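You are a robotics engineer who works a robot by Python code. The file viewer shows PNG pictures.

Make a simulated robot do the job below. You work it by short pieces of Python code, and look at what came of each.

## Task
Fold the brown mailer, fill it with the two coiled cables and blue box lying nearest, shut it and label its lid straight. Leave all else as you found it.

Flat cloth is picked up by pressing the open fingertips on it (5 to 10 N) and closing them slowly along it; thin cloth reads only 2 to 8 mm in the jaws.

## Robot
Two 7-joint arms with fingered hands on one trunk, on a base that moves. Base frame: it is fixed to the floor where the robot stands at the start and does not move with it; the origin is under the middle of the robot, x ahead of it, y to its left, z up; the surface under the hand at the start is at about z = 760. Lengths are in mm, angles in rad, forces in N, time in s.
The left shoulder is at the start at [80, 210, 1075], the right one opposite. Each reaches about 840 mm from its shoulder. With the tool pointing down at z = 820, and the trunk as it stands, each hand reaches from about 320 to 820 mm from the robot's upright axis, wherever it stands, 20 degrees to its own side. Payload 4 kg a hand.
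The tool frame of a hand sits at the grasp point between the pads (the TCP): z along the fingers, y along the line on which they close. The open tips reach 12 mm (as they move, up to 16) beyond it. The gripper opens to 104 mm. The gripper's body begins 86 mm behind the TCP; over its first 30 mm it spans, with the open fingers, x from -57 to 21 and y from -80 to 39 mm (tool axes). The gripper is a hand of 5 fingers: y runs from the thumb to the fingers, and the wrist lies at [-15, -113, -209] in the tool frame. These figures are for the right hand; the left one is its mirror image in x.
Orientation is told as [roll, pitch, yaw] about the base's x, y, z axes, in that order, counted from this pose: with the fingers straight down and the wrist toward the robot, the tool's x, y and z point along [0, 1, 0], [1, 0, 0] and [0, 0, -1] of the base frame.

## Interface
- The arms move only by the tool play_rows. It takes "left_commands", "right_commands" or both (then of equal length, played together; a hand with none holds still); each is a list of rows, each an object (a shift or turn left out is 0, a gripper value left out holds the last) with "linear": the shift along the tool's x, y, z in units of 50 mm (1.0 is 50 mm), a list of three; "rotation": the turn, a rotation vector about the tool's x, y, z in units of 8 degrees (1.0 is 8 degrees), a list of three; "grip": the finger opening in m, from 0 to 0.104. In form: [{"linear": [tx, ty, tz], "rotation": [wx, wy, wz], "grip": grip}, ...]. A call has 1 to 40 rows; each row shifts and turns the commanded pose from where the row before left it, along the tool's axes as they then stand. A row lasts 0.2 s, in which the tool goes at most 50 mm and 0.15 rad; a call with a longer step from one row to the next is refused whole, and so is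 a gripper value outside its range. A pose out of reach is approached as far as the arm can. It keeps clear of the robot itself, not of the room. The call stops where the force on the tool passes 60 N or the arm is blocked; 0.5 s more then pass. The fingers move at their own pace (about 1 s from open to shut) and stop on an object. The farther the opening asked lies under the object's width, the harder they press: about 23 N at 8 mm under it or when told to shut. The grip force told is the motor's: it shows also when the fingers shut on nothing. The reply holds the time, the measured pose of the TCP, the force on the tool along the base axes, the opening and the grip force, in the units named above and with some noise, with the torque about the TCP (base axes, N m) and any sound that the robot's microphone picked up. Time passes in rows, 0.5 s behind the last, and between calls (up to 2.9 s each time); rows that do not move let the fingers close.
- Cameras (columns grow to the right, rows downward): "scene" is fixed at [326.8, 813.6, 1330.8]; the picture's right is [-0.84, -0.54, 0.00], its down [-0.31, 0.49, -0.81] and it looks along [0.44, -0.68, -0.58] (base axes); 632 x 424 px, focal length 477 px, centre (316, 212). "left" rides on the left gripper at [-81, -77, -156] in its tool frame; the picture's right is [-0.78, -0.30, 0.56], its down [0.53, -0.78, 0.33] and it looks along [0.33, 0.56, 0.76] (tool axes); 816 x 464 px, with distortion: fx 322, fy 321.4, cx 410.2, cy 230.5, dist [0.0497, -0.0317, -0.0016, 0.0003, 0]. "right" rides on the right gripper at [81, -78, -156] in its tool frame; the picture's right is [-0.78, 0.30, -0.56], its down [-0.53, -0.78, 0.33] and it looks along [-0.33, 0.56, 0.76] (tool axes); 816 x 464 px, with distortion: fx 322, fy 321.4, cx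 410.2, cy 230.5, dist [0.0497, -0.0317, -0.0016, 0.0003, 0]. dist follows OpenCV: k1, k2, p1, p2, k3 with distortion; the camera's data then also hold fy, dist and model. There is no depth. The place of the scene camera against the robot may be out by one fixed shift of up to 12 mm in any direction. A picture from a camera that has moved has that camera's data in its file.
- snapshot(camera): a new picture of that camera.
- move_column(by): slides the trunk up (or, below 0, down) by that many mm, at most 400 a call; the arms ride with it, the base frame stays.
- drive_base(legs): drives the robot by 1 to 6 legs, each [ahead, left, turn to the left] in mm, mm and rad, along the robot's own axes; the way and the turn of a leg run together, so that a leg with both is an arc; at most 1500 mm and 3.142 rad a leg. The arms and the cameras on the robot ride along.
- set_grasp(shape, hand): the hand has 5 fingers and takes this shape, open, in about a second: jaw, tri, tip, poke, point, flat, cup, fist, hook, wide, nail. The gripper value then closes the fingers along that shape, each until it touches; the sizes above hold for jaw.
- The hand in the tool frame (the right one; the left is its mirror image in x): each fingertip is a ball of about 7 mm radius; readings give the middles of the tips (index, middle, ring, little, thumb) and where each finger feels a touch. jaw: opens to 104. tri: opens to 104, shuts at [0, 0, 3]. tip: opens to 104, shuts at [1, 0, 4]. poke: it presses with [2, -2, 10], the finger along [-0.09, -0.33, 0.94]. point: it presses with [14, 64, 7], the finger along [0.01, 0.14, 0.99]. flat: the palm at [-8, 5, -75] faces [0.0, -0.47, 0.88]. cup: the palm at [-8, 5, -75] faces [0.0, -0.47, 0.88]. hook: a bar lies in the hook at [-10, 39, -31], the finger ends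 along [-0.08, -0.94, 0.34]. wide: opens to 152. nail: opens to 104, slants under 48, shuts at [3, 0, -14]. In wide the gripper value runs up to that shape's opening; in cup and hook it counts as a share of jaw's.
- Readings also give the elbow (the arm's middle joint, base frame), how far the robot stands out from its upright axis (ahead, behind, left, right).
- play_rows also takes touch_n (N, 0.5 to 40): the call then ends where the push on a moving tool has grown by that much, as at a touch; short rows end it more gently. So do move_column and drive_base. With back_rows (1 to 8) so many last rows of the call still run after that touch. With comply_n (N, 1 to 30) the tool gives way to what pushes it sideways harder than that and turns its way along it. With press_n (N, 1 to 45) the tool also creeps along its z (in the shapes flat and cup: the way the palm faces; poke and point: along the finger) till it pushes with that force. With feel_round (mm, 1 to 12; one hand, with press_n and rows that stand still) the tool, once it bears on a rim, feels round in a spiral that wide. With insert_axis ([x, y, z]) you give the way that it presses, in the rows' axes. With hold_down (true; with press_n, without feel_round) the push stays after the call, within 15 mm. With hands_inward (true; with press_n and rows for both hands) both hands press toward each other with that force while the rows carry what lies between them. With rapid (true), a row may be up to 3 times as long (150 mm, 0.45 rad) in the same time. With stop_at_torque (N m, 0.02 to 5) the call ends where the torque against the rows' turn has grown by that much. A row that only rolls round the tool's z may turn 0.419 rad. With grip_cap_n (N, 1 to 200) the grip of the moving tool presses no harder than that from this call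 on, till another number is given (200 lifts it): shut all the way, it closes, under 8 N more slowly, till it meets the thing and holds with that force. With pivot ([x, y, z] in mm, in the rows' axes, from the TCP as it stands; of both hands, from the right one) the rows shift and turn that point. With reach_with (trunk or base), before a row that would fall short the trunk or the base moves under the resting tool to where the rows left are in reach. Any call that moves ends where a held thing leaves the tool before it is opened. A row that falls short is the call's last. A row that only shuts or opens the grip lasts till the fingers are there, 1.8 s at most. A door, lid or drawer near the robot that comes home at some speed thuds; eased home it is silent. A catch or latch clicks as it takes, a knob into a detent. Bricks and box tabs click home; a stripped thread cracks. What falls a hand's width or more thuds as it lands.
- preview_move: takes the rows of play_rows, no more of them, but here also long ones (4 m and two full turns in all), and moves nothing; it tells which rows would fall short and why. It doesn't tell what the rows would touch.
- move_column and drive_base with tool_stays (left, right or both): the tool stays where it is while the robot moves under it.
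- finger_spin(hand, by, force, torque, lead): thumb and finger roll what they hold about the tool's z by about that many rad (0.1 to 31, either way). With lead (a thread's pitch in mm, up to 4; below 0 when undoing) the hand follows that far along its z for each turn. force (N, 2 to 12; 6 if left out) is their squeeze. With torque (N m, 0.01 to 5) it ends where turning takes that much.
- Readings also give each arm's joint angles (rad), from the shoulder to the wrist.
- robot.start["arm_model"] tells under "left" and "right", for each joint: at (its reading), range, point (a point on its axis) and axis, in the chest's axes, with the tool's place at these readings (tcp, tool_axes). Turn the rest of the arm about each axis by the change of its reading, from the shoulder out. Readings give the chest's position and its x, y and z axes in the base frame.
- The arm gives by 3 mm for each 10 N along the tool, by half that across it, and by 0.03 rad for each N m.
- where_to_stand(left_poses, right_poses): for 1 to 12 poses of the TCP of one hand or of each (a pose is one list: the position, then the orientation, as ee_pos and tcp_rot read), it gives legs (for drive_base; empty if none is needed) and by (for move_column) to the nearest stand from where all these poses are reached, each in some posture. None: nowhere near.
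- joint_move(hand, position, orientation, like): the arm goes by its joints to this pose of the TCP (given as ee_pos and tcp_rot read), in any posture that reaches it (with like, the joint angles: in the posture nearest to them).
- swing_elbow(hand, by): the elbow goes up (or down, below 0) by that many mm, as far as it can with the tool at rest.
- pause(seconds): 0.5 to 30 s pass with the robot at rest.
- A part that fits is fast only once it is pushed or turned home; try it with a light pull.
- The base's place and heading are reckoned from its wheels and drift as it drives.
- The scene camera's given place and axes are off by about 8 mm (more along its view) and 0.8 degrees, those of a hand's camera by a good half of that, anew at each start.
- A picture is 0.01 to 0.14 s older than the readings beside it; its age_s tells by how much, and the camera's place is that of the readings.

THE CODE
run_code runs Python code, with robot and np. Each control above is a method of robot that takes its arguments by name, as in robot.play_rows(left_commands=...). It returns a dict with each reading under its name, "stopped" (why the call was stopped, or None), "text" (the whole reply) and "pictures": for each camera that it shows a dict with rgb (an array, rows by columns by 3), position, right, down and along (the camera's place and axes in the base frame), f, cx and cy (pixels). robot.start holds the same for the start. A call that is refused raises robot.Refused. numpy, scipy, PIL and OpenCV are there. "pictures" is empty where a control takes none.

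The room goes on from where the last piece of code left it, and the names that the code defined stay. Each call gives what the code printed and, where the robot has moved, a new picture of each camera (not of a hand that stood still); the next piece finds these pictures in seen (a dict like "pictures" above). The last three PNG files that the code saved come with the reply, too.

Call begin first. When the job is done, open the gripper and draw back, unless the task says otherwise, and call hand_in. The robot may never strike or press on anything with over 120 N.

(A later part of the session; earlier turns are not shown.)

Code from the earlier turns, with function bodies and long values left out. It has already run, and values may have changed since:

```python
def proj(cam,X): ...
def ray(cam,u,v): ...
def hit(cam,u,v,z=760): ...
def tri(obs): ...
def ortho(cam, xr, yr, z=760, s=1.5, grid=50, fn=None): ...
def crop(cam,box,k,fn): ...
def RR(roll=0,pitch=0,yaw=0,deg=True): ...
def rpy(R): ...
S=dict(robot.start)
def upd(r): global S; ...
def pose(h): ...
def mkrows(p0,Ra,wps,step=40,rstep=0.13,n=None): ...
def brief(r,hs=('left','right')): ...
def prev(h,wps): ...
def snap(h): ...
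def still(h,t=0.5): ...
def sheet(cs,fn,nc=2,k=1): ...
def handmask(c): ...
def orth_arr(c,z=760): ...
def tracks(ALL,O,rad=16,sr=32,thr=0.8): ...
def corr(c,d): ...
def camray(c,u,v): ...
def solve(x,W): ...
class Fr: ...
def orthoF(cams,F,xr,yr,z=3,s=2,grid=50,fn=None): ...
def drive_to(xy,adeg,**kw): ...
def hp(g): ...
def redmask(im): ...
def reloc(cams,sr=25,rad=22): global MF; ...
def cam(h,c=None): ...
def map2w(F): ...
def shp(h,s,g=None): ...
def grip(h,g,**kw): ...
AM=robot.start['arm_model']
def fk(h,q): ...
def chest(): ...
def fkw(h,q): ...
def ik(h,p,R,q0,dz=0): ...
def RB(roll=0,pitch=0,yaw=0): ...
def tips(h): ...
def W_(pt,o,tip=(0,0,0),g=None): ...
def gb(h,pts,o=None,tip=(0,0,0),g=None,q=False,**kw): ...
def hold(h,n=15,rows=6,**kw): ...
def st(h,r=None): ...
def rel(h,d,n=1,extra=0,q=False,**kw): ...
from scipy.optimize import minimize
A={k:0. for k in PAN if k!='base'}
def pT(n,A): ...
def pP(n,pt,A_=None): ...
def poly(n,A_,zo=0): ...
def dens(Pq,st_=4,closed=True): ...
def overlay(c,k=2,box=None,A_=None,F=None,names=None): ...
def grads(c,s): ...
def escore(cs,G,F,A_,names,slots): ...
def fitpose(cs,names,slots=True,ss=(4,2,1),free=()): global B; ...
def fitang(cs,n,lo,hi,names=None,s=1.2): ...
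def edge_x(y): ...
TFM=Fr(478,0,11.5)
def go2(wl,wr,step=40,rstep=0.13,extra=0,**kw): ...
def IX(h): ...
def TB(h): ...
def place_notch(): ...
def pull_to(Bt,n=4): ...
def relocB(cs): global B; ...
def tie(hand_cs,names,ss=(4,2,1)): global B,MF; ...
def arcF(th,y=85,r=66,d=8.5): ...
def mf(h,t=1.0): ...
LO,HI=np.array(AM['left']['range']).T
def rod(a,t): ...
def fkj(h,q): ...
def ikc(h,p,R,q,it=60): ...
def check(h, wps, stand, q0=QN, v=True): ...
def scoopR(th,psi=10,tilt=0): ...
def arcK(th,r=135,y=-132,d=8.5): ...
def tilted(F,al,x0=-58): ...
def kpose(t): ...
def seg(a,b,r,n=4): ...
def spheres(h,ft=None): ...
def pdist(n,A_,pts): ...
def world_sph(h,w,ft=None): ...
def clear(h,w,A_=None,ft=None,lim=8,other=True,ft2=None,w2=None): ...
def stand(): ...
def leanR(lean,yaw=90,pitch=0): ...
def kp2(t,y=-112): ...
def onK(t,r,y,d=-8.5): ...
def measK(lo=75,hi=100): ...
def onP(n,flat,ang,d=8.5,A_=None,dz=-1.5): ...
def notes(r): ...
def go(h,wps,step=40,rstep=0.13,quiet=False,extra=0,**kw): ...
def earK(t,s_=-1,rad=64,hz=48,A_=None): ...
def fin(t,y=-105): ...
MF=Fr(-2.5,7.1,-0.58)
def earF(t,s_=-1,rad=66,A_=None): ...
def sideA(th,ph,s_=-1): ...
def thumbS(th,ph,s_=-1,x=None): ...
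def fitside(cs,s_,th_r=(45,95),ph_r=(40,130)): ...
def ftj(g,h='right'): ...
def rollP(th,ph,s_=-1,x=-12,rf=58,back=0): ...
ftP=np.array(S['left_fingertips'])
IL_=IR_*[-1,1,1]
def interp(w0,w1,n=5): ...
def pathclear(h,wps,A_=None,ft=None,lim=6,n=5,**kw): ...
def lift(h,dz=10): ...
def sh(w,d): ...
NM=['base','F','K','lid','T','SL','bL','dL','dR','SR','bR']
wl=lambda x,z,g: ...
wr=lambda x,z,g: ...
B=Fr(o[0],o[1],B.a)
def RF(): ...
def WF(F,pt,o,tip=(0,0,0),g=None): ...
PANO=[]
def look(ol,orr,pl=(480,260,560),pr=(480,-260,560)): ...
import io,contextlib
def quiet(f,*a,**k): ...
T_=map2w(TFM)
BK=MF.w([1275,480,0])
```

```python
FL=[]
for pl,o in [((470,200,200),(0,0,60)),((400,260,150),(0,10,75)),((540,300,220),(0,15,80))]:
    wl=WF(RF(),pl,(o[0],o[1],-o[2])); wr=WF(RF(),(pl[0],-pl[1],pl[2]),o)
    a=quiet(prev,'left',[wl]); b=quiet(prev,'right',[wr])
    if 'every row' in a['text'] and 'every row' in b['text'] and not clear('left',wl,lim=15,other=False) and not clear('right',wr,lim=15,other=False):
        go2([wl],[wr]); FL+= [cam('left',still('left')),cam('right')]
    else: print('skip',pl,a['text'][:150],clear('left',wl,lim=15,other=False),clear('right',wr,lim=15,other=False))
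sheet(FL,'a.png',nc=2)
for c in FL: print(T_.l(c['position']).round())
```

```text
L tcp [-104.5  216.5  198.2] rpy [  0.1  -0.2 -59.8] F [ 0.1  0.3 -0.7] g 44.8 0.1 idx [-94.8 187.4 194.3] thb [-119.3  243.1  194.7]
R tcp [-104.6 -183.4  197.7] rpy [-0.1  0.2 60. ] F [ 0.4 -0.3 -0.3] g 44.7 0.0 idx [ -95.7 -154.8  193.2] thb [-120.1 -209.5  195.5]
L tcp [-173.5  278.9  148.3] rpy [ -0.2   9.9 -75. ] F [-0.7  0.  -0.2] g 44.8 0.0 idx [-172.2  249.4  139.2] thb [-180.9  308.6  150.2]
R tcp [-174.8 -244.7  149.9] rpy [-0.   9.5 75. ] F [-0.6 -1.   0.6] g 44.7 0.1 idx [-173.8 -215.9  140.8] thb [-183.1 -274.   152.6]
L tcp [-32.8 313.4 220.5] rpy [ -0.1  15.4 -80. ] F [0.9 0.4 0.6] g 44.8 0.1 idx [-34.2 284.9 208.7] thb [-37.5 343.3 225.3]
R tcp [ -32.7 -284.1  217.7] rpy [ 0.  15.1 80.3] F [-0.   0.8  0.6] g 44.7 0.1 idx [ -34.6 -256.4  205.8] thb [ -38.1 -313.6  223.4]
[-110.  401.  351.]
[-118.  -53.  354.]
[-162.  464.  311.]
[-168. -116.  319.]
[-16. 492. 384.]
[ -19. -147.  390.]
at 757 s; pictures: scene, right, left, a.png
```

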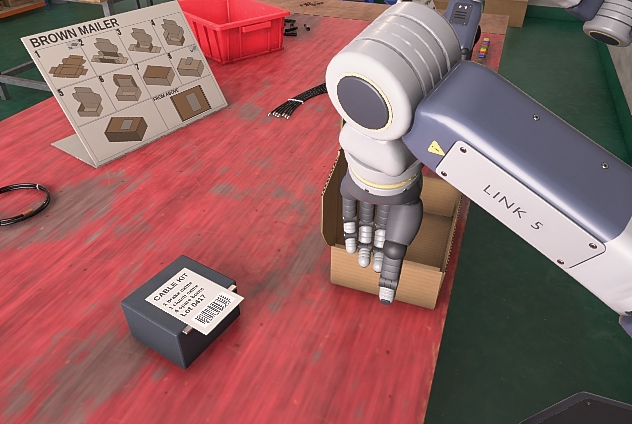

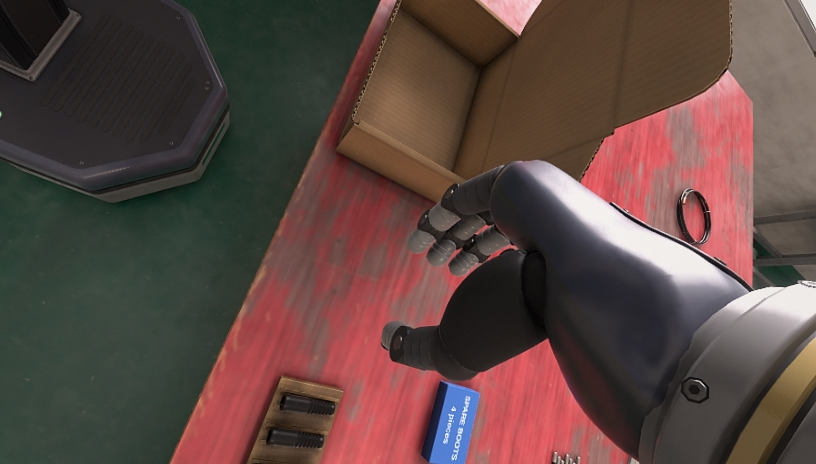

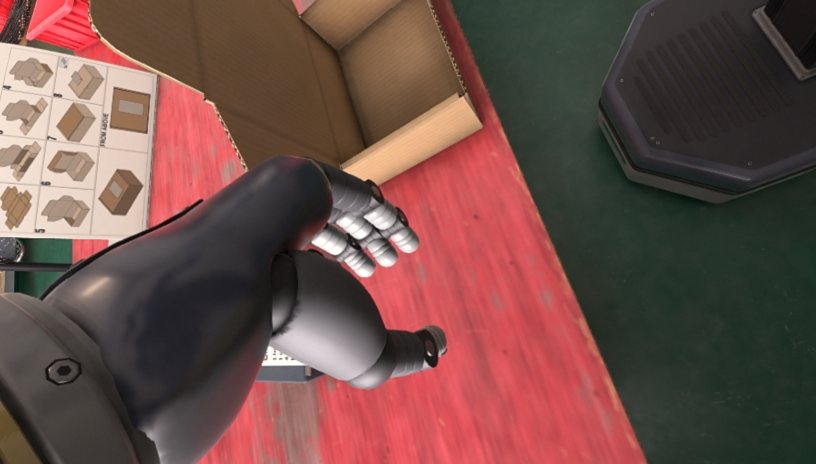

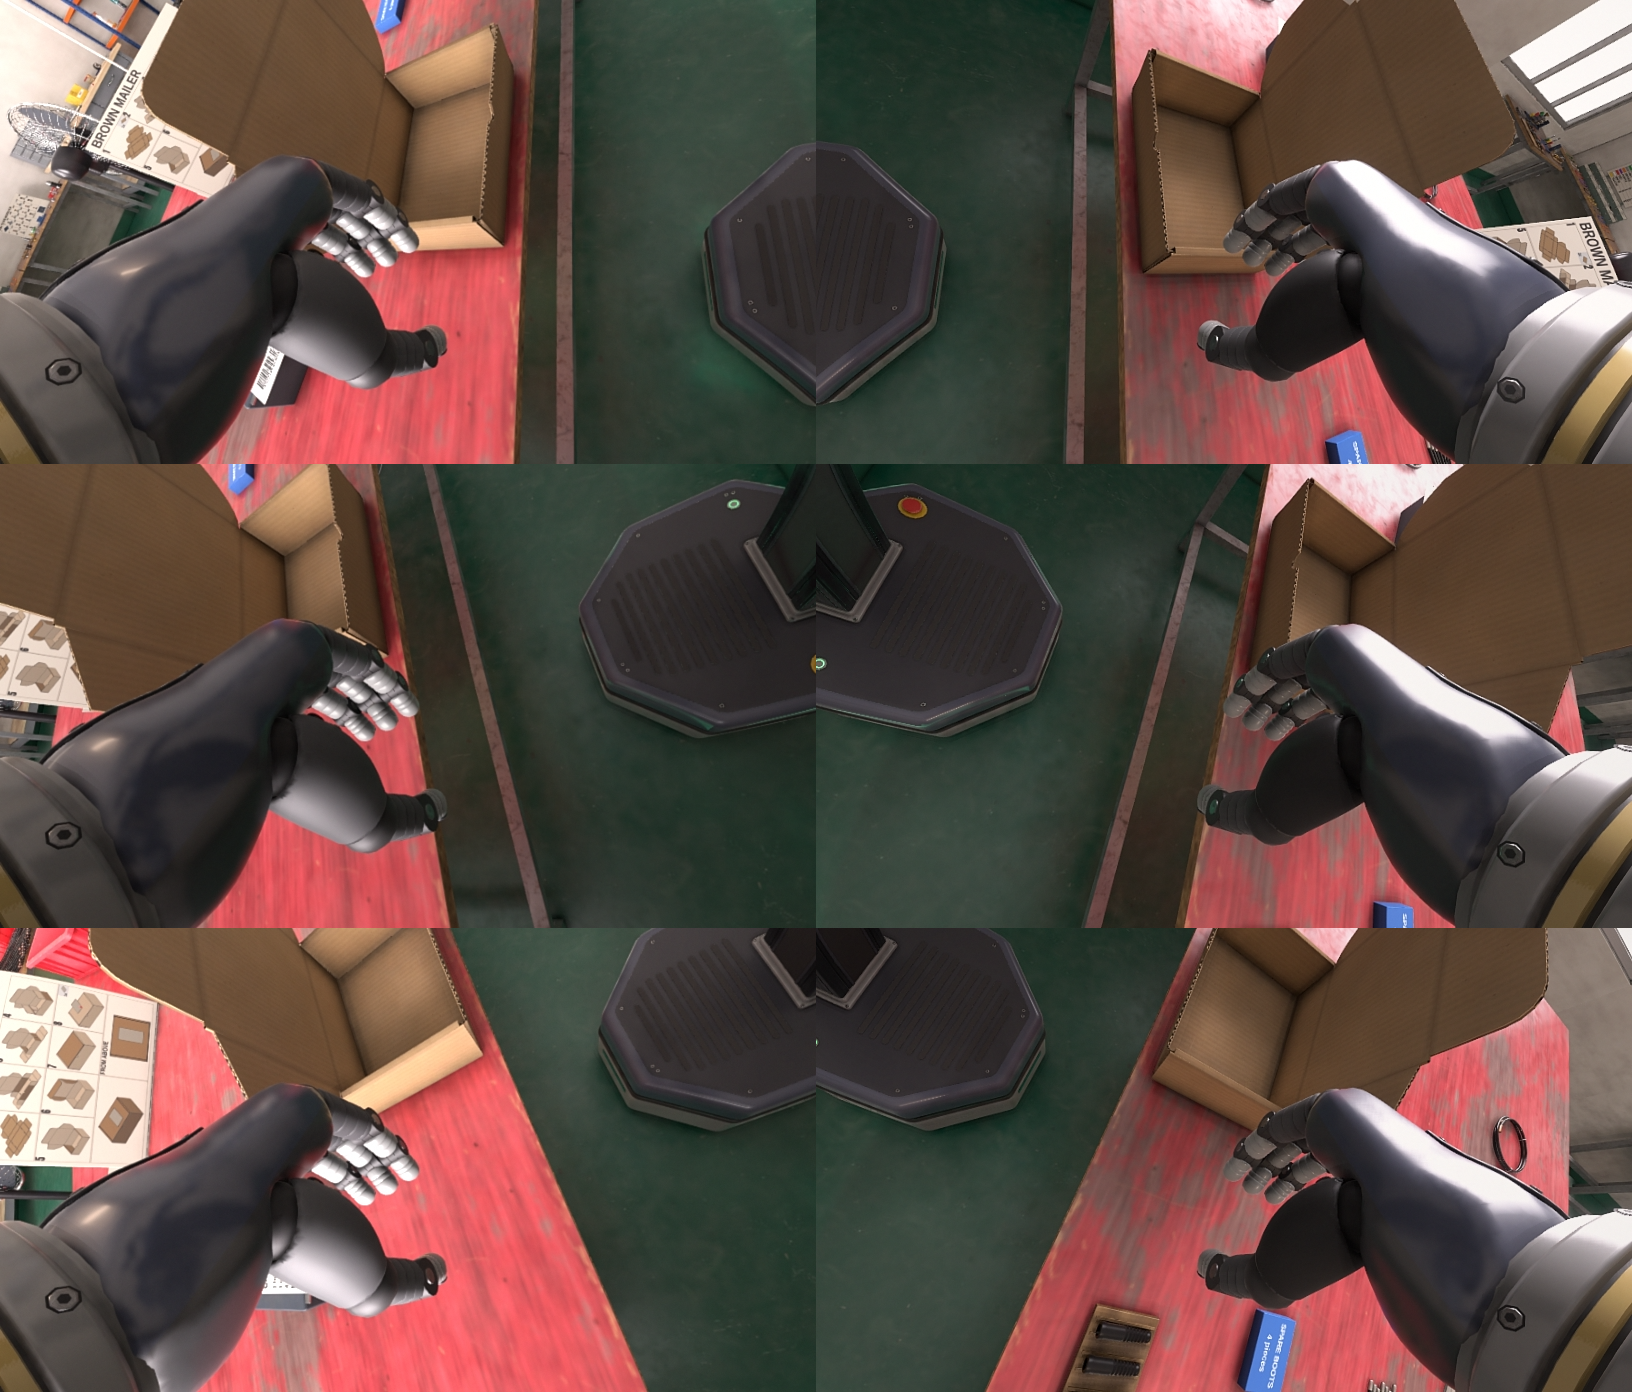

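```python
R_F=RF()
X,e=tri([(FL[1],266,85),(FL[3],386,61)]); print('leg/rail joint',T_.l(X).round(),e)
# rail front edge planes
def railpts(c,pts):
    return [(T_.l(c['position']),T_.R.T@ray(c,u,v)) for u,v in pts]
obs=[railpts(FL[0],[(573,100),(573,400)]),railpts(FL[2],[(455,60),(538,400)]),railpts(FL[1],[(257,200),(250,420)]),railpts(FL[3],[(348,160),(280,410)])]
for z in (-700,-650,-600,-550,-500):
    print(z,[[round((p+d*(z-p[2])/d[2])[0]) for p,d in o] for o in obs])
# screws on the base for its height
X,e=tri([(FL[2],599,136),(FL[4],621,80)]); print('screw',R_F.l(X).round(),e)
X,e=tri([(FL[2],722,242),(FL[4],749,163)]); print('screw',R_F.l(X).round(),e)
ims=[orthoF(FL[i],R_F,(-300,620),(-400,400),z=zz,s=0.9,grid=50) for zz in (-763+230,) for i in (2,3)]
sheet(ims,'a.png',nc=2)
```

```text
leg/rail joint [  78.  805. -578.] [2.0221028383395367, 2.022102838339652]
-700 [[59, 72], [39, 66], [71, 61], [64, 62]]
-650 [[51, 63], [29, 54], [62, 52], [53, 50]]
-600 [[43, 54], [19, 43], [53, 44], [41, 39]]
-550 [[35, 46], [9, 32], [44, 35], [30, 28]]
-500 [[27, 37], [-1, 21], [35, 27], [19, 16]]
screw [ 199. -100. -529.] [0.26662179040697015, 0.26662179040702305]
screw [  82.  204. -527.] [1.489574643874642, 1.4895746438745716]
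at 757 s; pictures: a.png
```

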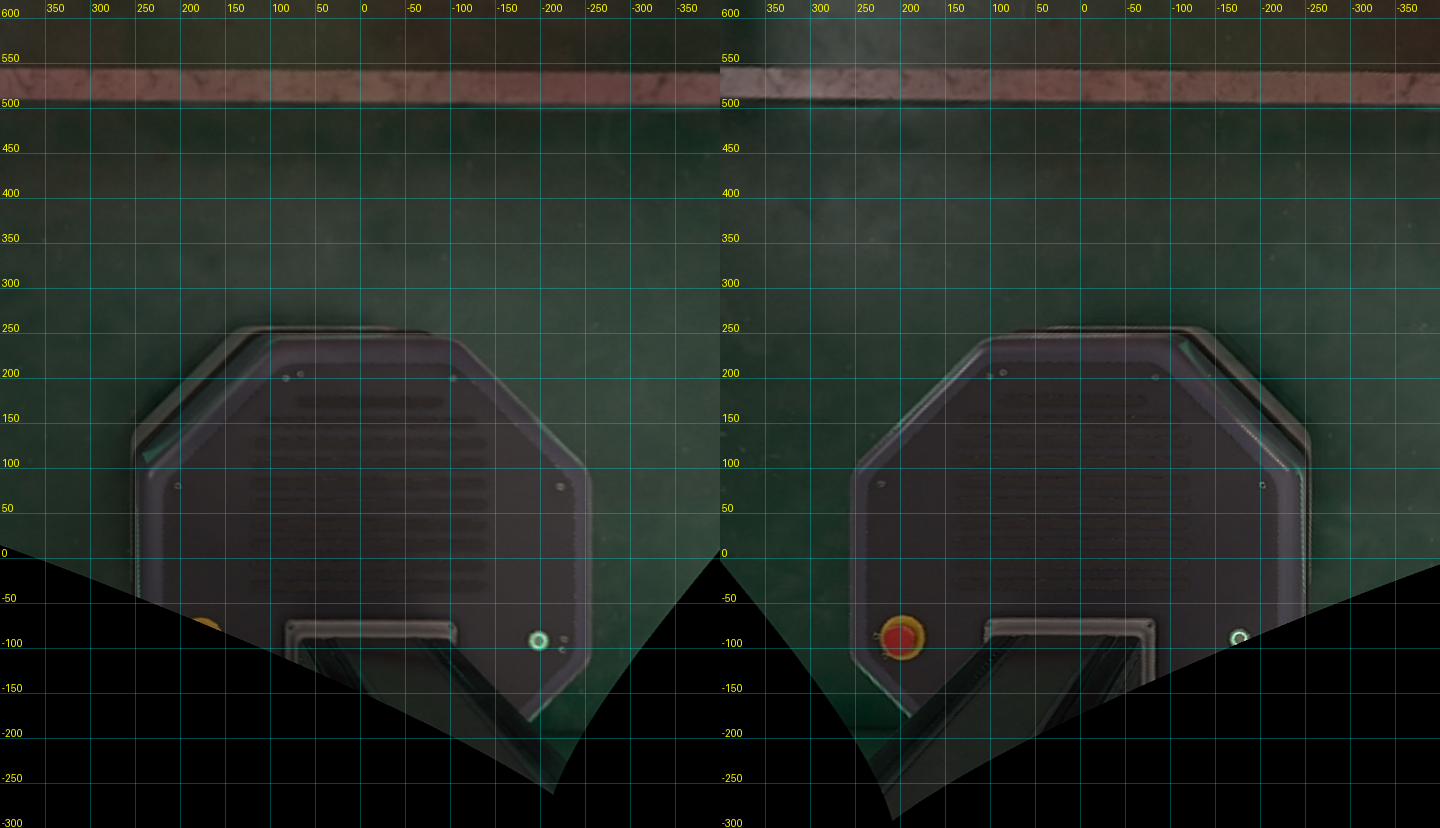

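```python
wl=lambda x,z,g,dy=0:W_((x,125+dy,z),(0,0,-88),g=g); wr=lambda x,z,g,dy=0:W_((x,-125+dy,z),(0,0,88),g=g)
drive_to(B.w([-540,-35,0])[:2],B.a)
go2([W_((-45,200,170),(0,0,-85)),wl(-15,130,45)],[W_((-45,-200,170),(0,0,85)),wr(-15,130,45)],step=30)
cl=cam('left',still('left')); cr=cam('right')
fitpose([cl,cr],NM,slots=False,ss=(3,2,1))
r=robot.preview_move(left_commands=mkrows(*pose('left'),[wl(-15,55,45),wl(-15,55,45,-80)],n=[3,3]),right_commands=mkrows(*pose('right'),[wr(-15,55,45),wr(-15,55,45,-80)],n=[3,3])); print(r['text'][:200])
if 'every row' in r['text']:
    go2([wl(-15,55,45)],[wr(-15,55,45)],step=20)
    r=upd(robot.play_rows(left_commands=[{'grip':0.007}],right_commands=[{'grip':0.007}],grip_cap_n=8)); 
    go2([wl(-15,56,None,-80)],[wr(-15,56,None,-80)],step=8)
    r=upd(robot.play_rows(left_commands=[{'grip':0.045}],right_commands=[{'grip':0.045}],grip_cap_n=200))
    go2([wl(-20,130,45,-80)],[wr(-20,130,45,-80)],step=25)
    o=B.w([0,-80,0]); B=Fr(o[0],o[1],B.a)
    cl=cam('left',still('left')); cr=cam('right')
    fitpose([cl,cr],NM,slots=False,ss=(3,2,1))
    sheet([overlay(cl,1.2,names=NM),overlay(cr,1.2,names=NM)],'a.png',nc=1)
```

```text
[24.6, 31.0, 0.205] None
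L tcp [-15.  126.  130.4] rpy [ -0.1   0.2 -87.7] F [-0.1  0.2 -0.4] g 44.8 0.0 idx [-20.1  95.8 126.3] thb [-15.6 156.5 127.1]
R tcp [ -16.6 -124.   132.3] rpy [-0.1  0.1 88.1] F [-0.5 -0.7  0. ] g 44.7 0.2 idx [-22.1 -94.6 127.9] thb [ -18.  -154.4  130. ]
shift [ 1.6 -0.9] turn -0.18 Fr(549.4,174.9,11.69,763.0) {}
every row is in reach
left fingertips at the last pose, as now bent (base frame): [[526.0, 185.0, 815.0], [542.0, 189.0, 815.0], [558.0, 192.0, 819.0], [574.0, 194.0, 831.0], [518.0, 246.0, 816.0]]
ri
L tcp [-14.8 124.1  57.7] rpy [  0.2   0.1 -88. ] F [ 1.3 -0.4  0.8] g 44.8 0.0 idx [-20.1  93.9  53.7] thb [-15.3 154.6  54.3]
R tcp [ -15.5 -124.6   56.5] rpy [-0.1  0.  88.1] F [-0.2  0.6  0.2] g 44.7 0.0 idx [-21.1 -95.2  52.1] thb [ -16.9 -155.    54.2]
L tcp [-15.4  45.2  55.7] rpy [  0.1  -0.3 -88.5] F [-0.4 -1.3  2.6] g 8.9 5.8 idx [-21.3  36.1  51.7] thb [-15.6  55.7  53.3]
  > left_touch: [[-5.7, 4.2, 3.7], [10.3, 4.5, 2.6], [28.2, 4.5, 1.6], [43.3, 5.2, -12.6], [-0.5, -4.4, 2.2]]
R tcp [ -16.  -203.3   56.1] rpy [-0.  -0.2 87.9] F [-0.4  3.5  1.4] g 5.9 0.5 idx [ -21.9 -194.    52.1] thb [ -16.3 -217.1   52.9]
  > right_touch: [[6.2, 2.9, 3.9], [-11.6, 4.2, 3.8], [-28.3, 5.2, 0.3], [-42.7, 5.7, -12.4], [-0.3, -6.2, 3.0]]
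L tcp [-20.9  45.3 127.9] rpy [ -0.5  -0.1 -87.9] F [ 0.2 -0.1 -0.5] g 45.2 0.1 idx [-26.   15.4 123.7] thb [-22.2  76.4 126.1]
R tcp [ -18.3 -204.7  131.8] rpy [-0.1  0.  87.7] F [-1.   0.   0.5] g 42.3 0.0 idx [ -23.7 -174.4  127.8] thb [ -19.  -234.8  128.4]
shift [-0.6 -1.6] turn 0.29 Fr(565.3,94.8,11.98,763.0) {}
at 772 s; pictures: scene, right, left, a.png
```

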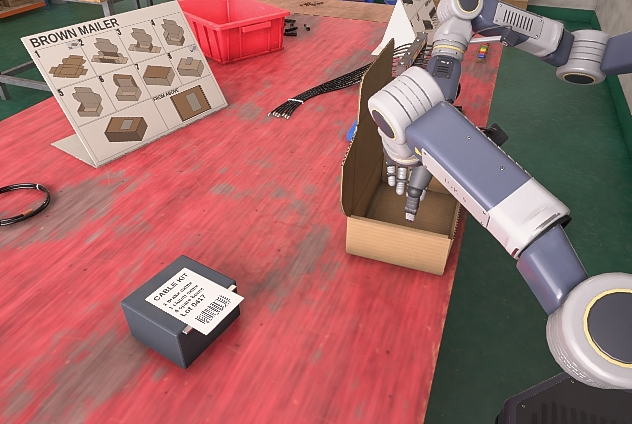

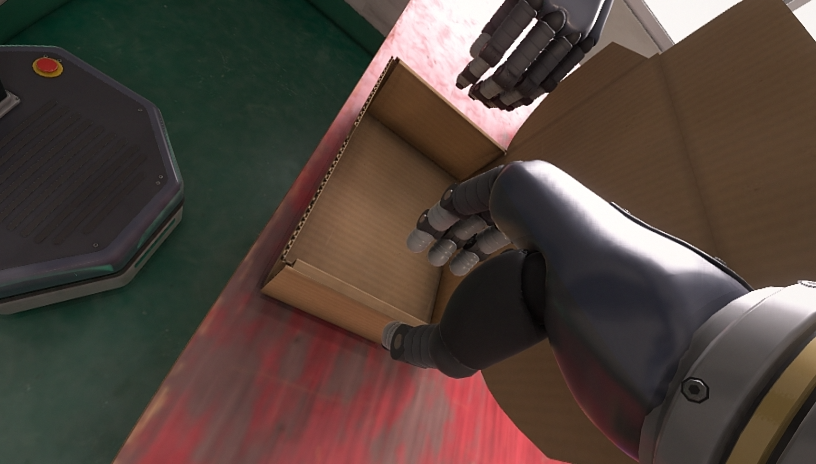

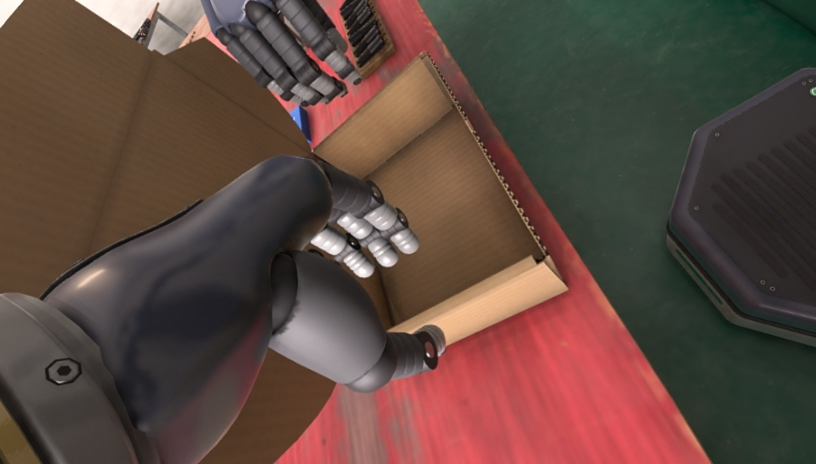

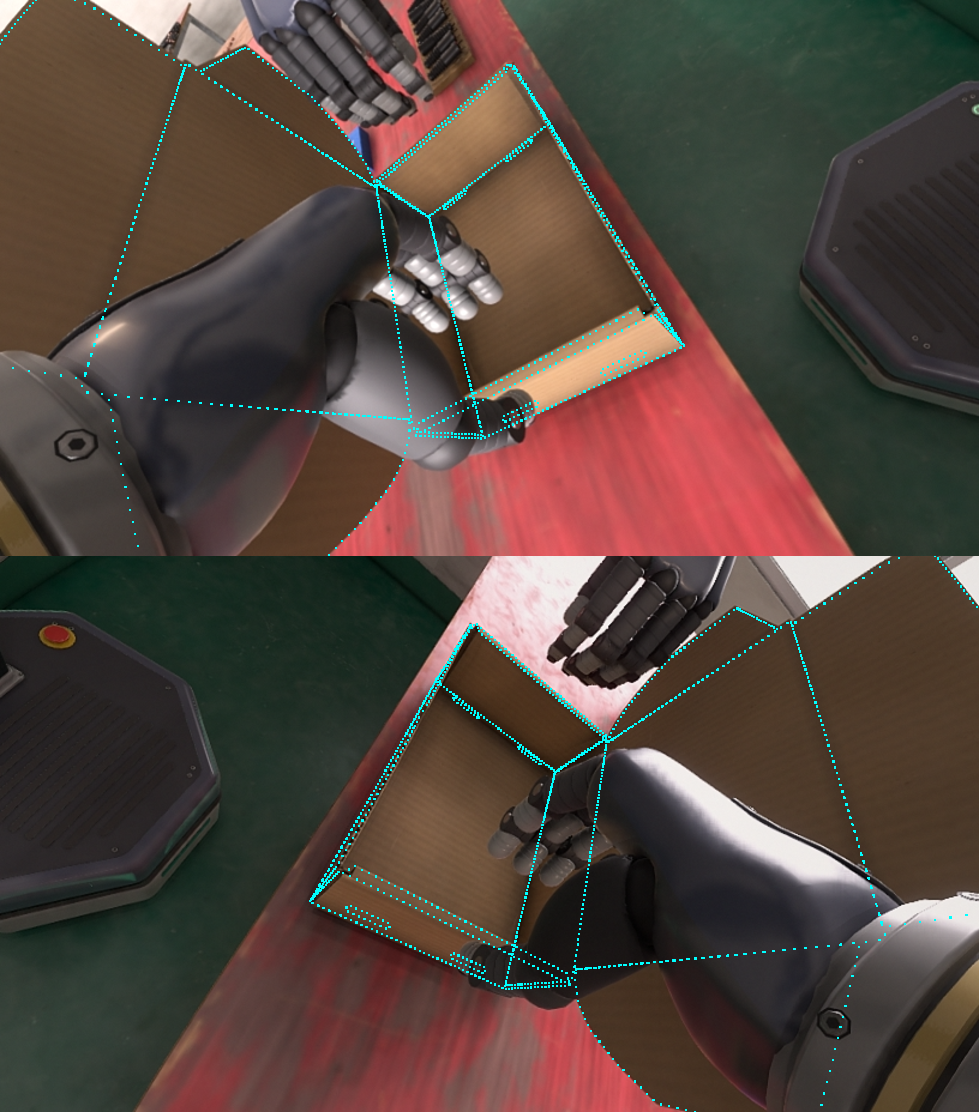

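```python
print(np.round(AM['left']['point'],0), S['chest position'])
DISP=Fr(760,510,0)  # map frame
def boxd(P,F,lo,hi):
    l=F.l(P); d=np.maximum(np.maximum(np.array(lo)-l,l-np.array(hi)),0); return np.linalg.norm(d,axis=-1)
def armsph(C,pts):
    sh_,el,wr_=C.w(pts[1]),C.w(pts[3]),C.w(pts[5])
    P=[sh_+(el-sh_)*t for t in np.linspace(0,1,8)]+[el+(wr_-el)*t for t in np.linspace(0,1,9)[1:]]
    r=[65,60,55,52,52,52,55,60]+[55,50,48,46,46,46,50,55]
    return np.array(P),np.array(r,float)
def armclear(h,w,C,q0,ft):
    q,e,m,pts=ikc(h,C.l(w[0]),C.R.T@w[1],q0,it=100)
    Pa,ra=armsph(C,pts); nm,Ph,rh=world_sph(h,w,ft); Ph=B.w(Ph)
    P=np.vstack([Pa,Ph]); r=np.r_[ra,rh]; names=['arm']*len(ra)+nm
    tl=T_.l(P); dt=np.hypot(np.maximum(0,-tl[:,0]),np.maximum(tl[:,2],0))-r
    k=np.array([n!='idxT' and n!='idx' for n in names])
    dd=boxd(P,map2w(DISP),(-98,-62,0),(72,62,80))-r
    db=min((pdist(n,A,B.l(P))-r).min() for n in ('lid','T','dL','dR','SL','F','K'))
    return q,e,m,dict(table=(round(dt[k].min()),np.array(names)[k][dt[k].argmin()]),disp=round(dd.min()),box=round(db)),T_.l(C.w(pts[3])).round()
for hd,ys in ((-45,250),(-90,260),(-60,220)):
  for cz in (1000,1040,1080):
    for xt in (835,850):
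        sx=-215 if hd!=-60 else -232
        C=Fr(*T_.w([sx,ys,0])[:2],T_.a+hd,cz)
        w=WF(T_,(xt,311,8),(0,-25,0),IL_)
        q,e,m,cl_,el=armclear('left',w,C,np.array([0.,1.2,-1,0.6,1.3,-1,0]),ftP)
        print(hd,cz,xt,'err %.0f m %.2f'%(e,m),q.round(2),cl_,'sh',T_.l(C.w(AM['left']['point'][1])).round())
```

```text
[[  77.  208.   71.]
 [  77.  208.    1.]
 [ 120.  270.  -49.]
 [ 206.  412. -179.]
 [ 235.  384.  -90.]
 [ 327.  351.   89.]
 [ 370.  351.   33.]] [27.5, 32.2, 1124.7]
-45 1000 835 err 106 m 0.00 [ 0.74  1.43 -0.73  0.03  0.88 -0.26 -0.15] {'table': (1, np.str_('thb')), 'disp': 60, 'box': 24} sh [-13. 343. 238.]
-45 1000 850 err 104 m 0.00 [ 0.64  1.52 -0.57  0.03  1.07 -0.16 -0.49] {'table': (1, np.str_('thb')), 'disp': 61, 'box': 28} sh [-13. 343. 238.]
-45 1040 835 err 144 m 0.00 [ 0.72  1.4  -0.64  0.03  1.03 -0.16 -0.38] {'table': (1, np.str_('thb')), 'disp': 87, 'box': 23} sh [-13. 343. 278.]
-45 1040 850 err 202 m 0.00 [ 0.7   1.46 -0.51  0.03  1.15 -0.13 -0.63] {'table': (1, np.str_('thb')), 'disp': 104, 'box': 22} sh [-13. 343. 278.]
-45 1080 835 err 189 m 0.00 [ 0.73  1.39 -0.34  0.03  1.28 -0.06 -0.93] {'table': (1, np.str_('thb')), 'disp': 108, 'box': 38} sh [-13. 343. 318.]
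-45 1080 850 err 228 m 0.00 [ 0.77  1.44 -0.07  0.03  1.42 -0.01 -1.35] {'table': (1, np.str_('thb')), 'disp': 122, 'box': 47} sh [-13. 343. 318.]
-90 1000 835 err 267 m 0.00 [ 1.67  1.48 -1.36  0.03 -1.13  0.6  -3.  ] {'table': (1, np.str_('thb')), 'disp': 108, 'box': -36} sh [ -6. 183. 238.]
-90 1000 850 err 308 m 0.00 [ 1.61  1.49 -1.39  0.03 -1.11  0.66 -3.  ] {'table': (1, np.str_('thb')), 'disp': 122, 'box': -34} sh [ -6. 183. 238.]
-90 1040 835 err 217 m 0.00 [ 1.75  1.37 -1.14  0.03 -0.95  0.39  1.99] {'table': (1, np.str_('thb')), 'disp': 108, 'box': -37} sh [ -6. 183. 278.]
-90 1040 850 err 247 m 0.00 [ 1.67  1.42 -1.08  0.03 -0.83  0.43  1.83] {'table': (1, np.str_('thb')), 'disp': 122, 'box': -39} sh [ -6. 183. 278.]
-90 1080 835 err 57 m 0.00 [ 1.66  1.35 -0.81  0.03 -0.73  0.37  1.49] {'table': (1, np.str_('thb')), 'disp': 62, 'box': -28} sh [ -6. 183. 318.]
-90 1080 850 err 245 m 0.00 [ 1.62  1.44 -0.75  0.03 -0.74  0.44  1.42] {'table': (1, np.str_('thb')), 'disp': 122, 'box': -28} sh [ -6. 183. 318.]
-60 1000 835 err 184 m 0.00 [ 1.18  1.41 -0.64  0.03  1.04 -0.31 -0.43] {'table': (1, np.str_('thb')), 'disp': 107, 'box': -38} sh [-13. 257. 238.]
-60 1000 850 err 236 m 0.00 [ 1.15  1.46 -0.65  0.03  1.22 -0.27 -0.61] {'table': (1, np.str_('thb')), 'disp': 122, 'box': -38} sh [-13. 257. 238.]
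-60 1040 835 err 215 m 0.00 [ 1.16  1.39 -0.57  0.03  1.31 -0.22 -0.79] {'table': (1, np.str_('thb')), 'disp': 108, 'box': -21} sh [-13. 257. 278.]
-60 1040 850 err 258 m 0.00 [ 1.15  1.44 -0.48  0.03  1.4  -0.19 -0.97] {'table': (1, np.str_('thb')), 'disp': 122, 'box': -12} sh [-13. 257. 278.]
-60 1080 835 err 207 m 0.00 [ 1.19  1.42  0.    0.03  1.44 -0.12 -1.5 ] {'table': (1, np.str_('thb')), 'disp': 108, 'box': 11} sh [-13. 257. 318.]
-60 1080 850 err 252 m 0.00 [ 1.23  1.46  0.25  0.03  1.49 -0.06 -1.82] {'table': (1, np.str_('thb')), 'disp': 122, 'box': 21} sh [-13. 257. 318.]
at 772 s; pictures: none, as the robot has not moved
```

```python
SPH=spheres('left',ftP); SN=[k for k,v in SPH.items() for _ in v]; SP=np.array([p for v in SPH.values() for p,r in v]); SR=np.array([r for v in SPH.values() for p,r in v]); KN=np.array([n not in('idxT',) for n in SN])
def far(sx,sy,hd,cz,q4min=0.15,yt=311,q0=None):
    C=Fr(*T_.w([sx,sy,0])[:2],T_.a+hd,cz)
    def ev(q):
        a,R,pts,J=fkj('left',q); a=C.w(a);R=C.R@R; return a,R,pts
    def tip(q): a,R,_=ev(q); return T_.l(a+R@IL_)
    def cons(q):
        a,R,pts=ev(q); P=T_.l(SP@R.T+a); Pa,ra=armsph(C,pts); Pa=T_.l(Pa)
        return np.r_[(P[:,2]-SR)[KN][3:]-3, Pa[:,2]-ra-20]
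    lo=LO+0.15; lo[3]=q4min
    r=minimize(lambda q:-tip(q)[0]/100,q0 if q0 is not None else [0.7,1.4,-0.7,0.3,0.9,-0.3,-0.15],method='SLSQP',bounds=list(zip(lo,HI-0.15)),constraints=[dict(type='eq',fun=lambda q:(tip(q)[1:]-[yt,8])/100),dict(type='ineq',fun=lambda q:cons(q)/100)],options=dict(maxiter=200))
    a,R,pts=ev(r.x); Pa,ra=armsph(C,pts)
    print((sx,sy,hd,cz),'tip',tip(r.x).round(),'rpy',np.degrees(rpy(T_.R.T@R)).round(),r.x.round(2),'disp',round((boxd(Pa,map2w(DISP),(-98,-62,0),(72,62,80))-ra).min()),'box',round(min((pdist(n,A,B.l(Pa))-ra).min() for n in ('lid','T','dL','SL'))),'wrist',T_.l(C.w(pts[5])).round())
    return r.x
for cz in (920,960,1000):
    for q4 in (0.08,0.3): far(-215,250,-45,cz,q4)
far(-215,420,-90,960,0.08,q0=[1.6,1.4,-0.7,0.3,0.9,-0.3,-0.15]);
```

```text
(-215, 250, -45, 920) tip [836. 311.   8.] rpy [-17. -23.  19.] [ 0.78  1.48 -0.86  0.08  0.61 -0.47  0.59] disp -3 box 39 wrist [583. 320. 119.]
(-215, 250, -45, 920) tip [825. 311.   8.] rpy [-17. -23.  19.] [ 0.86  1.4  -0.84  0.3   0.49 -0.56  0.7 ] disp -35 box 57 wrist [573. 321. 119.]
(-215, 250, -45, 960) tip [832. 311.   8.] rpy [-17. -23.  19.] [ 0.78  1.41 -0.87  0.08  0.58 -0.4   0.63] disp 11 box 37 wrist [580. 320. 119.]
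(-215, 250, -45, 960) tip [821. 311.   8.] rpy [-17. -23.  19.] [ 0.86  1.33 -0.84  0.3   0.43 -0.5   0.75] disp -19 box 53 wrist [569. 321. 119.]
(-215, 250, -45, 1000) tip [825. 311.   8.] rpy [-17. -23.  19.] [ 0.78  1.34 -0.88  0.08  0.53 -0.34  0.69] disp 20 box 36 wrist [573. 321. 119.]
(-215, 250, -45, 1000) tip [814. 311.   8.] rpy [-17. -23.  19.] [ 0.86  1.26 -0.84  0.3   0.36 -0.44  0.81] disp -1 box 52 wrist [562. 321. 119.]
(-215, 420, -90, 960) tip [838. 311.   8.] rpy [-17. -23.  19.] [ 1.56  1.41 -0.88  0.08  0.59 -0.4   0.63] disp 11 box 38 wrist [586. 320. 119.]
at 772 s; pictures: none, as the robot has not moved
```

```python
cs=cam('scene')
for uv in [(597,35),(612,70),(630,112),(585,22),(560,18)]: print(uv,T_.l(hit(cs,*uv,z=0)).round())
for uv in [(508,15),(506,37),(300,0)]: print('table',uv,T_.l(hit(cs,*uv,z=763)).round())
far(-238,340,-70,960,0.08,q0=[1.2,1.4,-0.7,0.3,0.9,-0.3,-0.15]); far(-238,340,-70,980,0.2,q0=[1.2,1.4,-0.7,0.3,0.9,-0.3,-0.15])
go2([WF(RF(),(440,230,260),(0,0,-50)),WF(RF(),(440,260,420),(0,-20,-20))],[WF(RF(),(420,-230,260),(0,0,50)),WF(RF(),(400,-250,420),(0,-10,40))])
print(S['stands out'],RF().l(S['left_elbow']).round(),RF().l(S['right_elbow']).round())
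crop(cs,(430,0,632,140),6,'a.png')
```

```text
(597, 35) [ -826. -4424.  -763.]
(612, 70) [ -856. -3440.  -763.]
(630, 112) [ -881. -2619.  -763.]
(585, 22) [ -750. -4874.  -763.]
(560, 18) [ -516. -4945.  -763.]
table (508, 15) [    6. -1598.     0.]
table (506, 37) [   -5. -1246.     0.]
table (300, 0) [  989. -1515.     0.]
(-238, 340, -70, 960) tip [829. 311.   8.] rpy [-17. -23.  19.] [ 1.22  1.41 -0.87  0.08  0.58 -0.4   0.63] disp 12 box 33 wrist [577. 319. 119.]
(-238, 340, -70, 980) tip [821. 311.   8.] rpy [-17. -23.  19.] [ 1.27  1.34 -0.86  0.2   0.47 -0.42  0.73] disp 5 box 42 wrist [569. 319. 119.]
L tcp [-101.7  307.4  421.6] rpy [  0.1 -20.2 -20.3] F [ 0.   0.  -0.7] g 45.2 0.2 idx [-76.3 291.5 427.8] thb [-128.6  317.2  409.2]
R tcp [-142.7 -201.7  420.4] rpy [ 0.3 -9.8 40. ] F [ 0.1 -0.1 -0.2] g 42.3 0.0 idx [-123.7 -177.1  421.6] thb [-164.6 -220.9  411.9]
[493.0, 270.0, 562.0, 561.0] [189. 486. 337.] [ 190. -492.  361.]
at 775 s; pictures: scene, right, left, a.png
```

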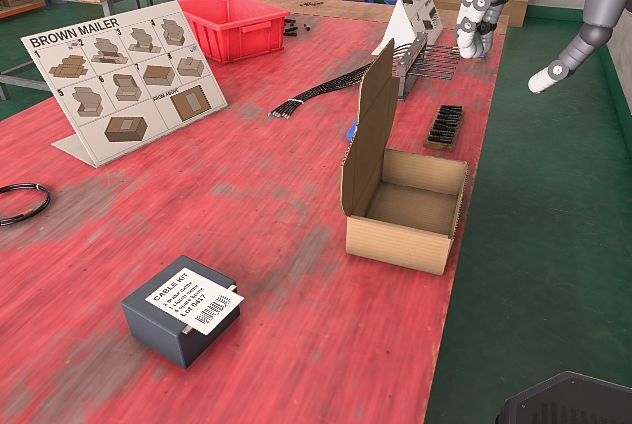

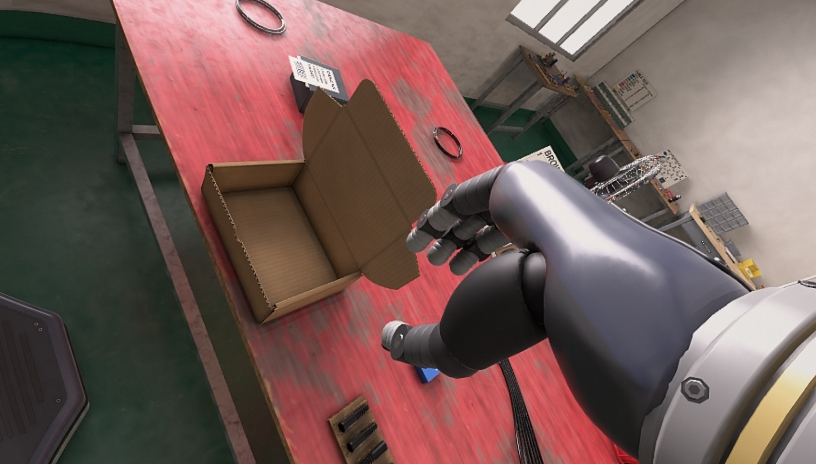

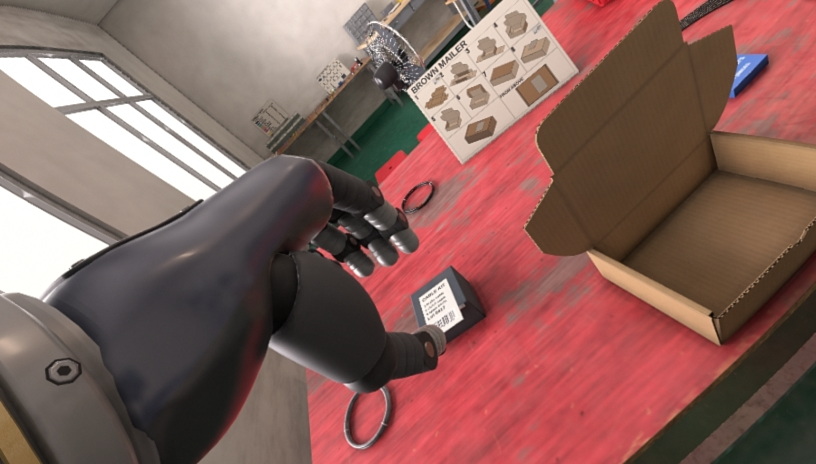

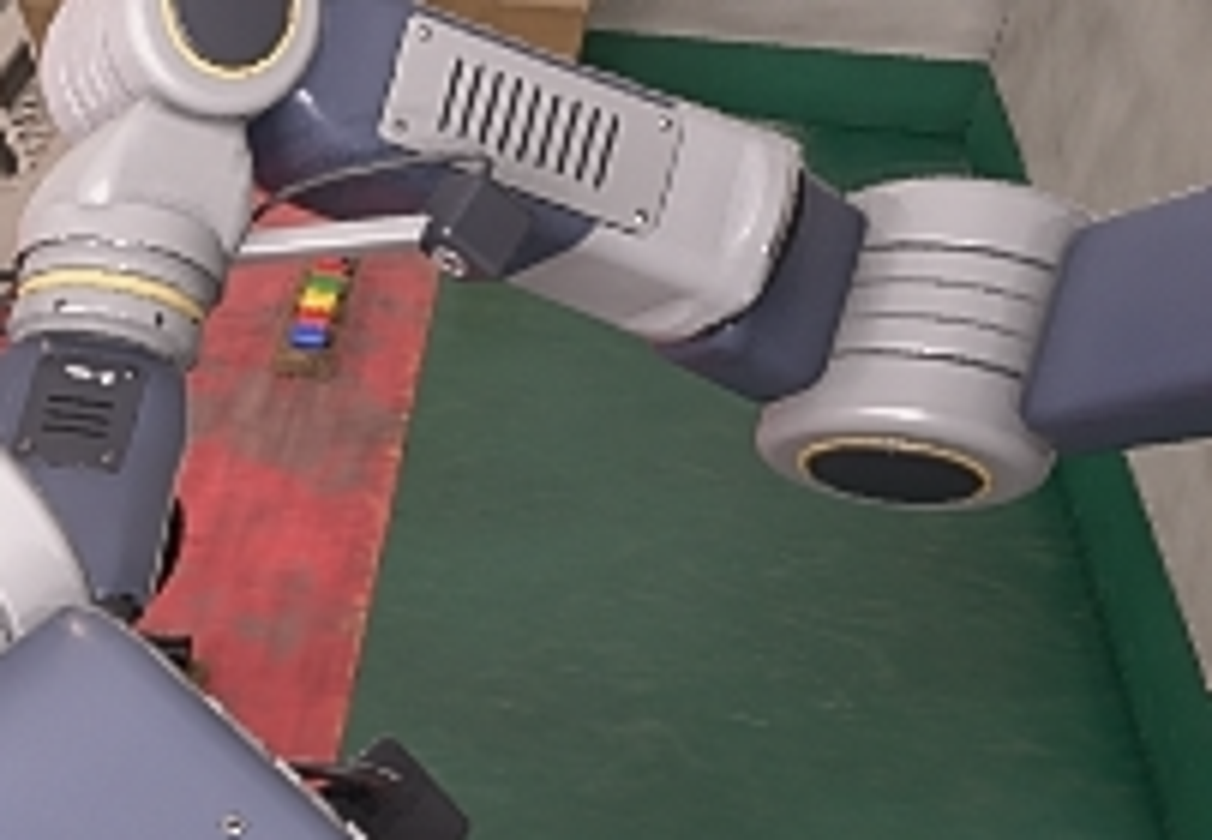

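```python
shp('left','point')
r=upd(robot.move_column(by=120)); print(S['chest position'],r['stopped'])
def tstand():
    x,y,h=S['robot x, y, heading']; return T_.l([x,y,0])[:2].round(1),round(np.degrees(h)-T_.a,1),S['chest position'][2]
print(tstand())
drive_to(T_.w([-310,170,0])[:2],T_.a)
drive_to(T_.w([-310,170,0])[:2],T_.a-70)
drive_to(T_.w([-280,335,0])[:2],T_.a-70)
print(tstand(),T_.l(S['left_elbow']).round(),T_.l(S['right_elbow']).round(),T_.l(S['left_ee_pos']).round())
wps=[WF(T_,(330,130,520),(0,-20,-55),IL_),WF(T_,(520,280,480),(0,-22,-20),IL_),WF(T_,(660,320,400),(-8,-23,8),IL_)]
r=prev('left',wps)
```

```text
left point None [[-14.2, 65.3, -1.3], [10.0, -7.6, -51.7], [24.1, -12.0, -57.0], [37.9, -11.0, -60.5], [-18.0, 32.7, -27.8]] 0.0
[26.1, 30.1, 1243.7] None
(array([-440.2,  126.4]), np.float64(-0.2), 1243.7)
[141.4, 99.2, 0.206] None
[142.4, 102.4, -1.017] None
[137.3, 267.1, -1.013] None
(array([-281.1,  334.1]), np.float64(-70.0), 1243.8) [245. 329. 459.] [-676.  -11.  482.] [116.  15. 542.]
every row is in reach
left fingertips at the last pose, as now bent (base frame): [[1060.0, 445.0, 1164.0], [970.0, 446.0, 1186.0], [961.0, 459.0, 1189.0], [956.0, 471.0, 1191.0], [1024.0, 432.0, 1177.0]]
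at 787 s; pictures: scene, right, left
```

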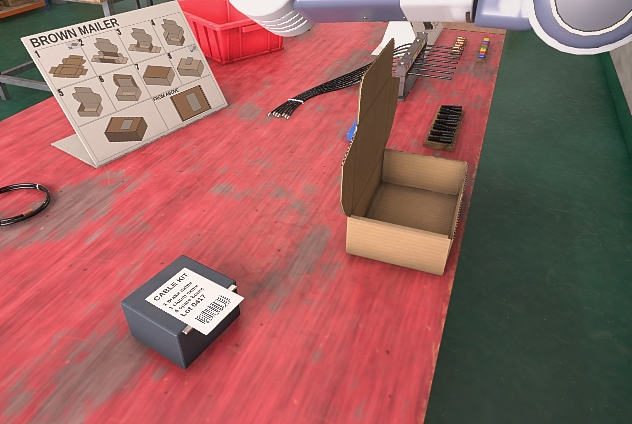

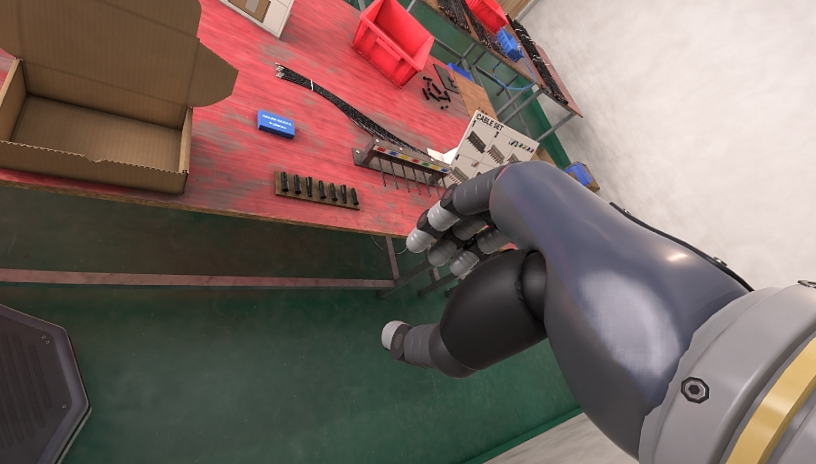

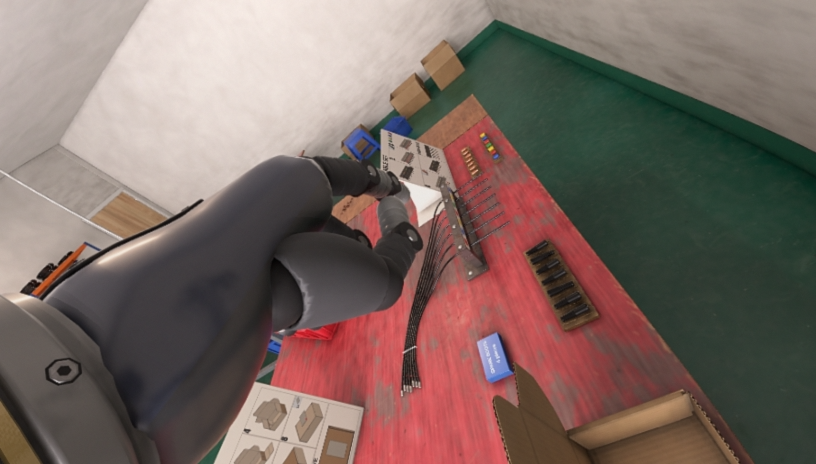

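```python
cr=cam('right'); cl=cam('left')
Bold=B; BT=Fr(*T_.l(B.o)[:2],B.a-T_.a); print('box in table',BT)
fitpose([cr],NM,slots=False,ss=(4,2,1))
r=go('left',wps); print(T_.l(S['left_elbow']).round(),S['left_joint angles'],tstand())
orthoF(cr,T_,(-450,200),(-300,500),z=-578,s=1.5,grid=50,fn='a.png')
cl=cam('left',still('left')); 
orthoF(cl,T_,(650,1050),(100,550),z=6,s=2.5,grid=50,fn='b.png')
overlay(cr,2,names=NM).save('c.png')
```

```text
box in table Fr(102.1,77.1,0.06,763.0)
shift [-0.9  3.2] turn 1.16 Fr(563.7,97.8,13.14,763.0) {}
[193. 399. 321.] [1.449, 1.082, -0.374, 1.216, 0.204, -1.19, 0.342] (array([-281.2,  334. ]), np.float64(-70.0), 1243.1)
at 791 s; pictures: scene, left, a.png, b.png, c.png
```

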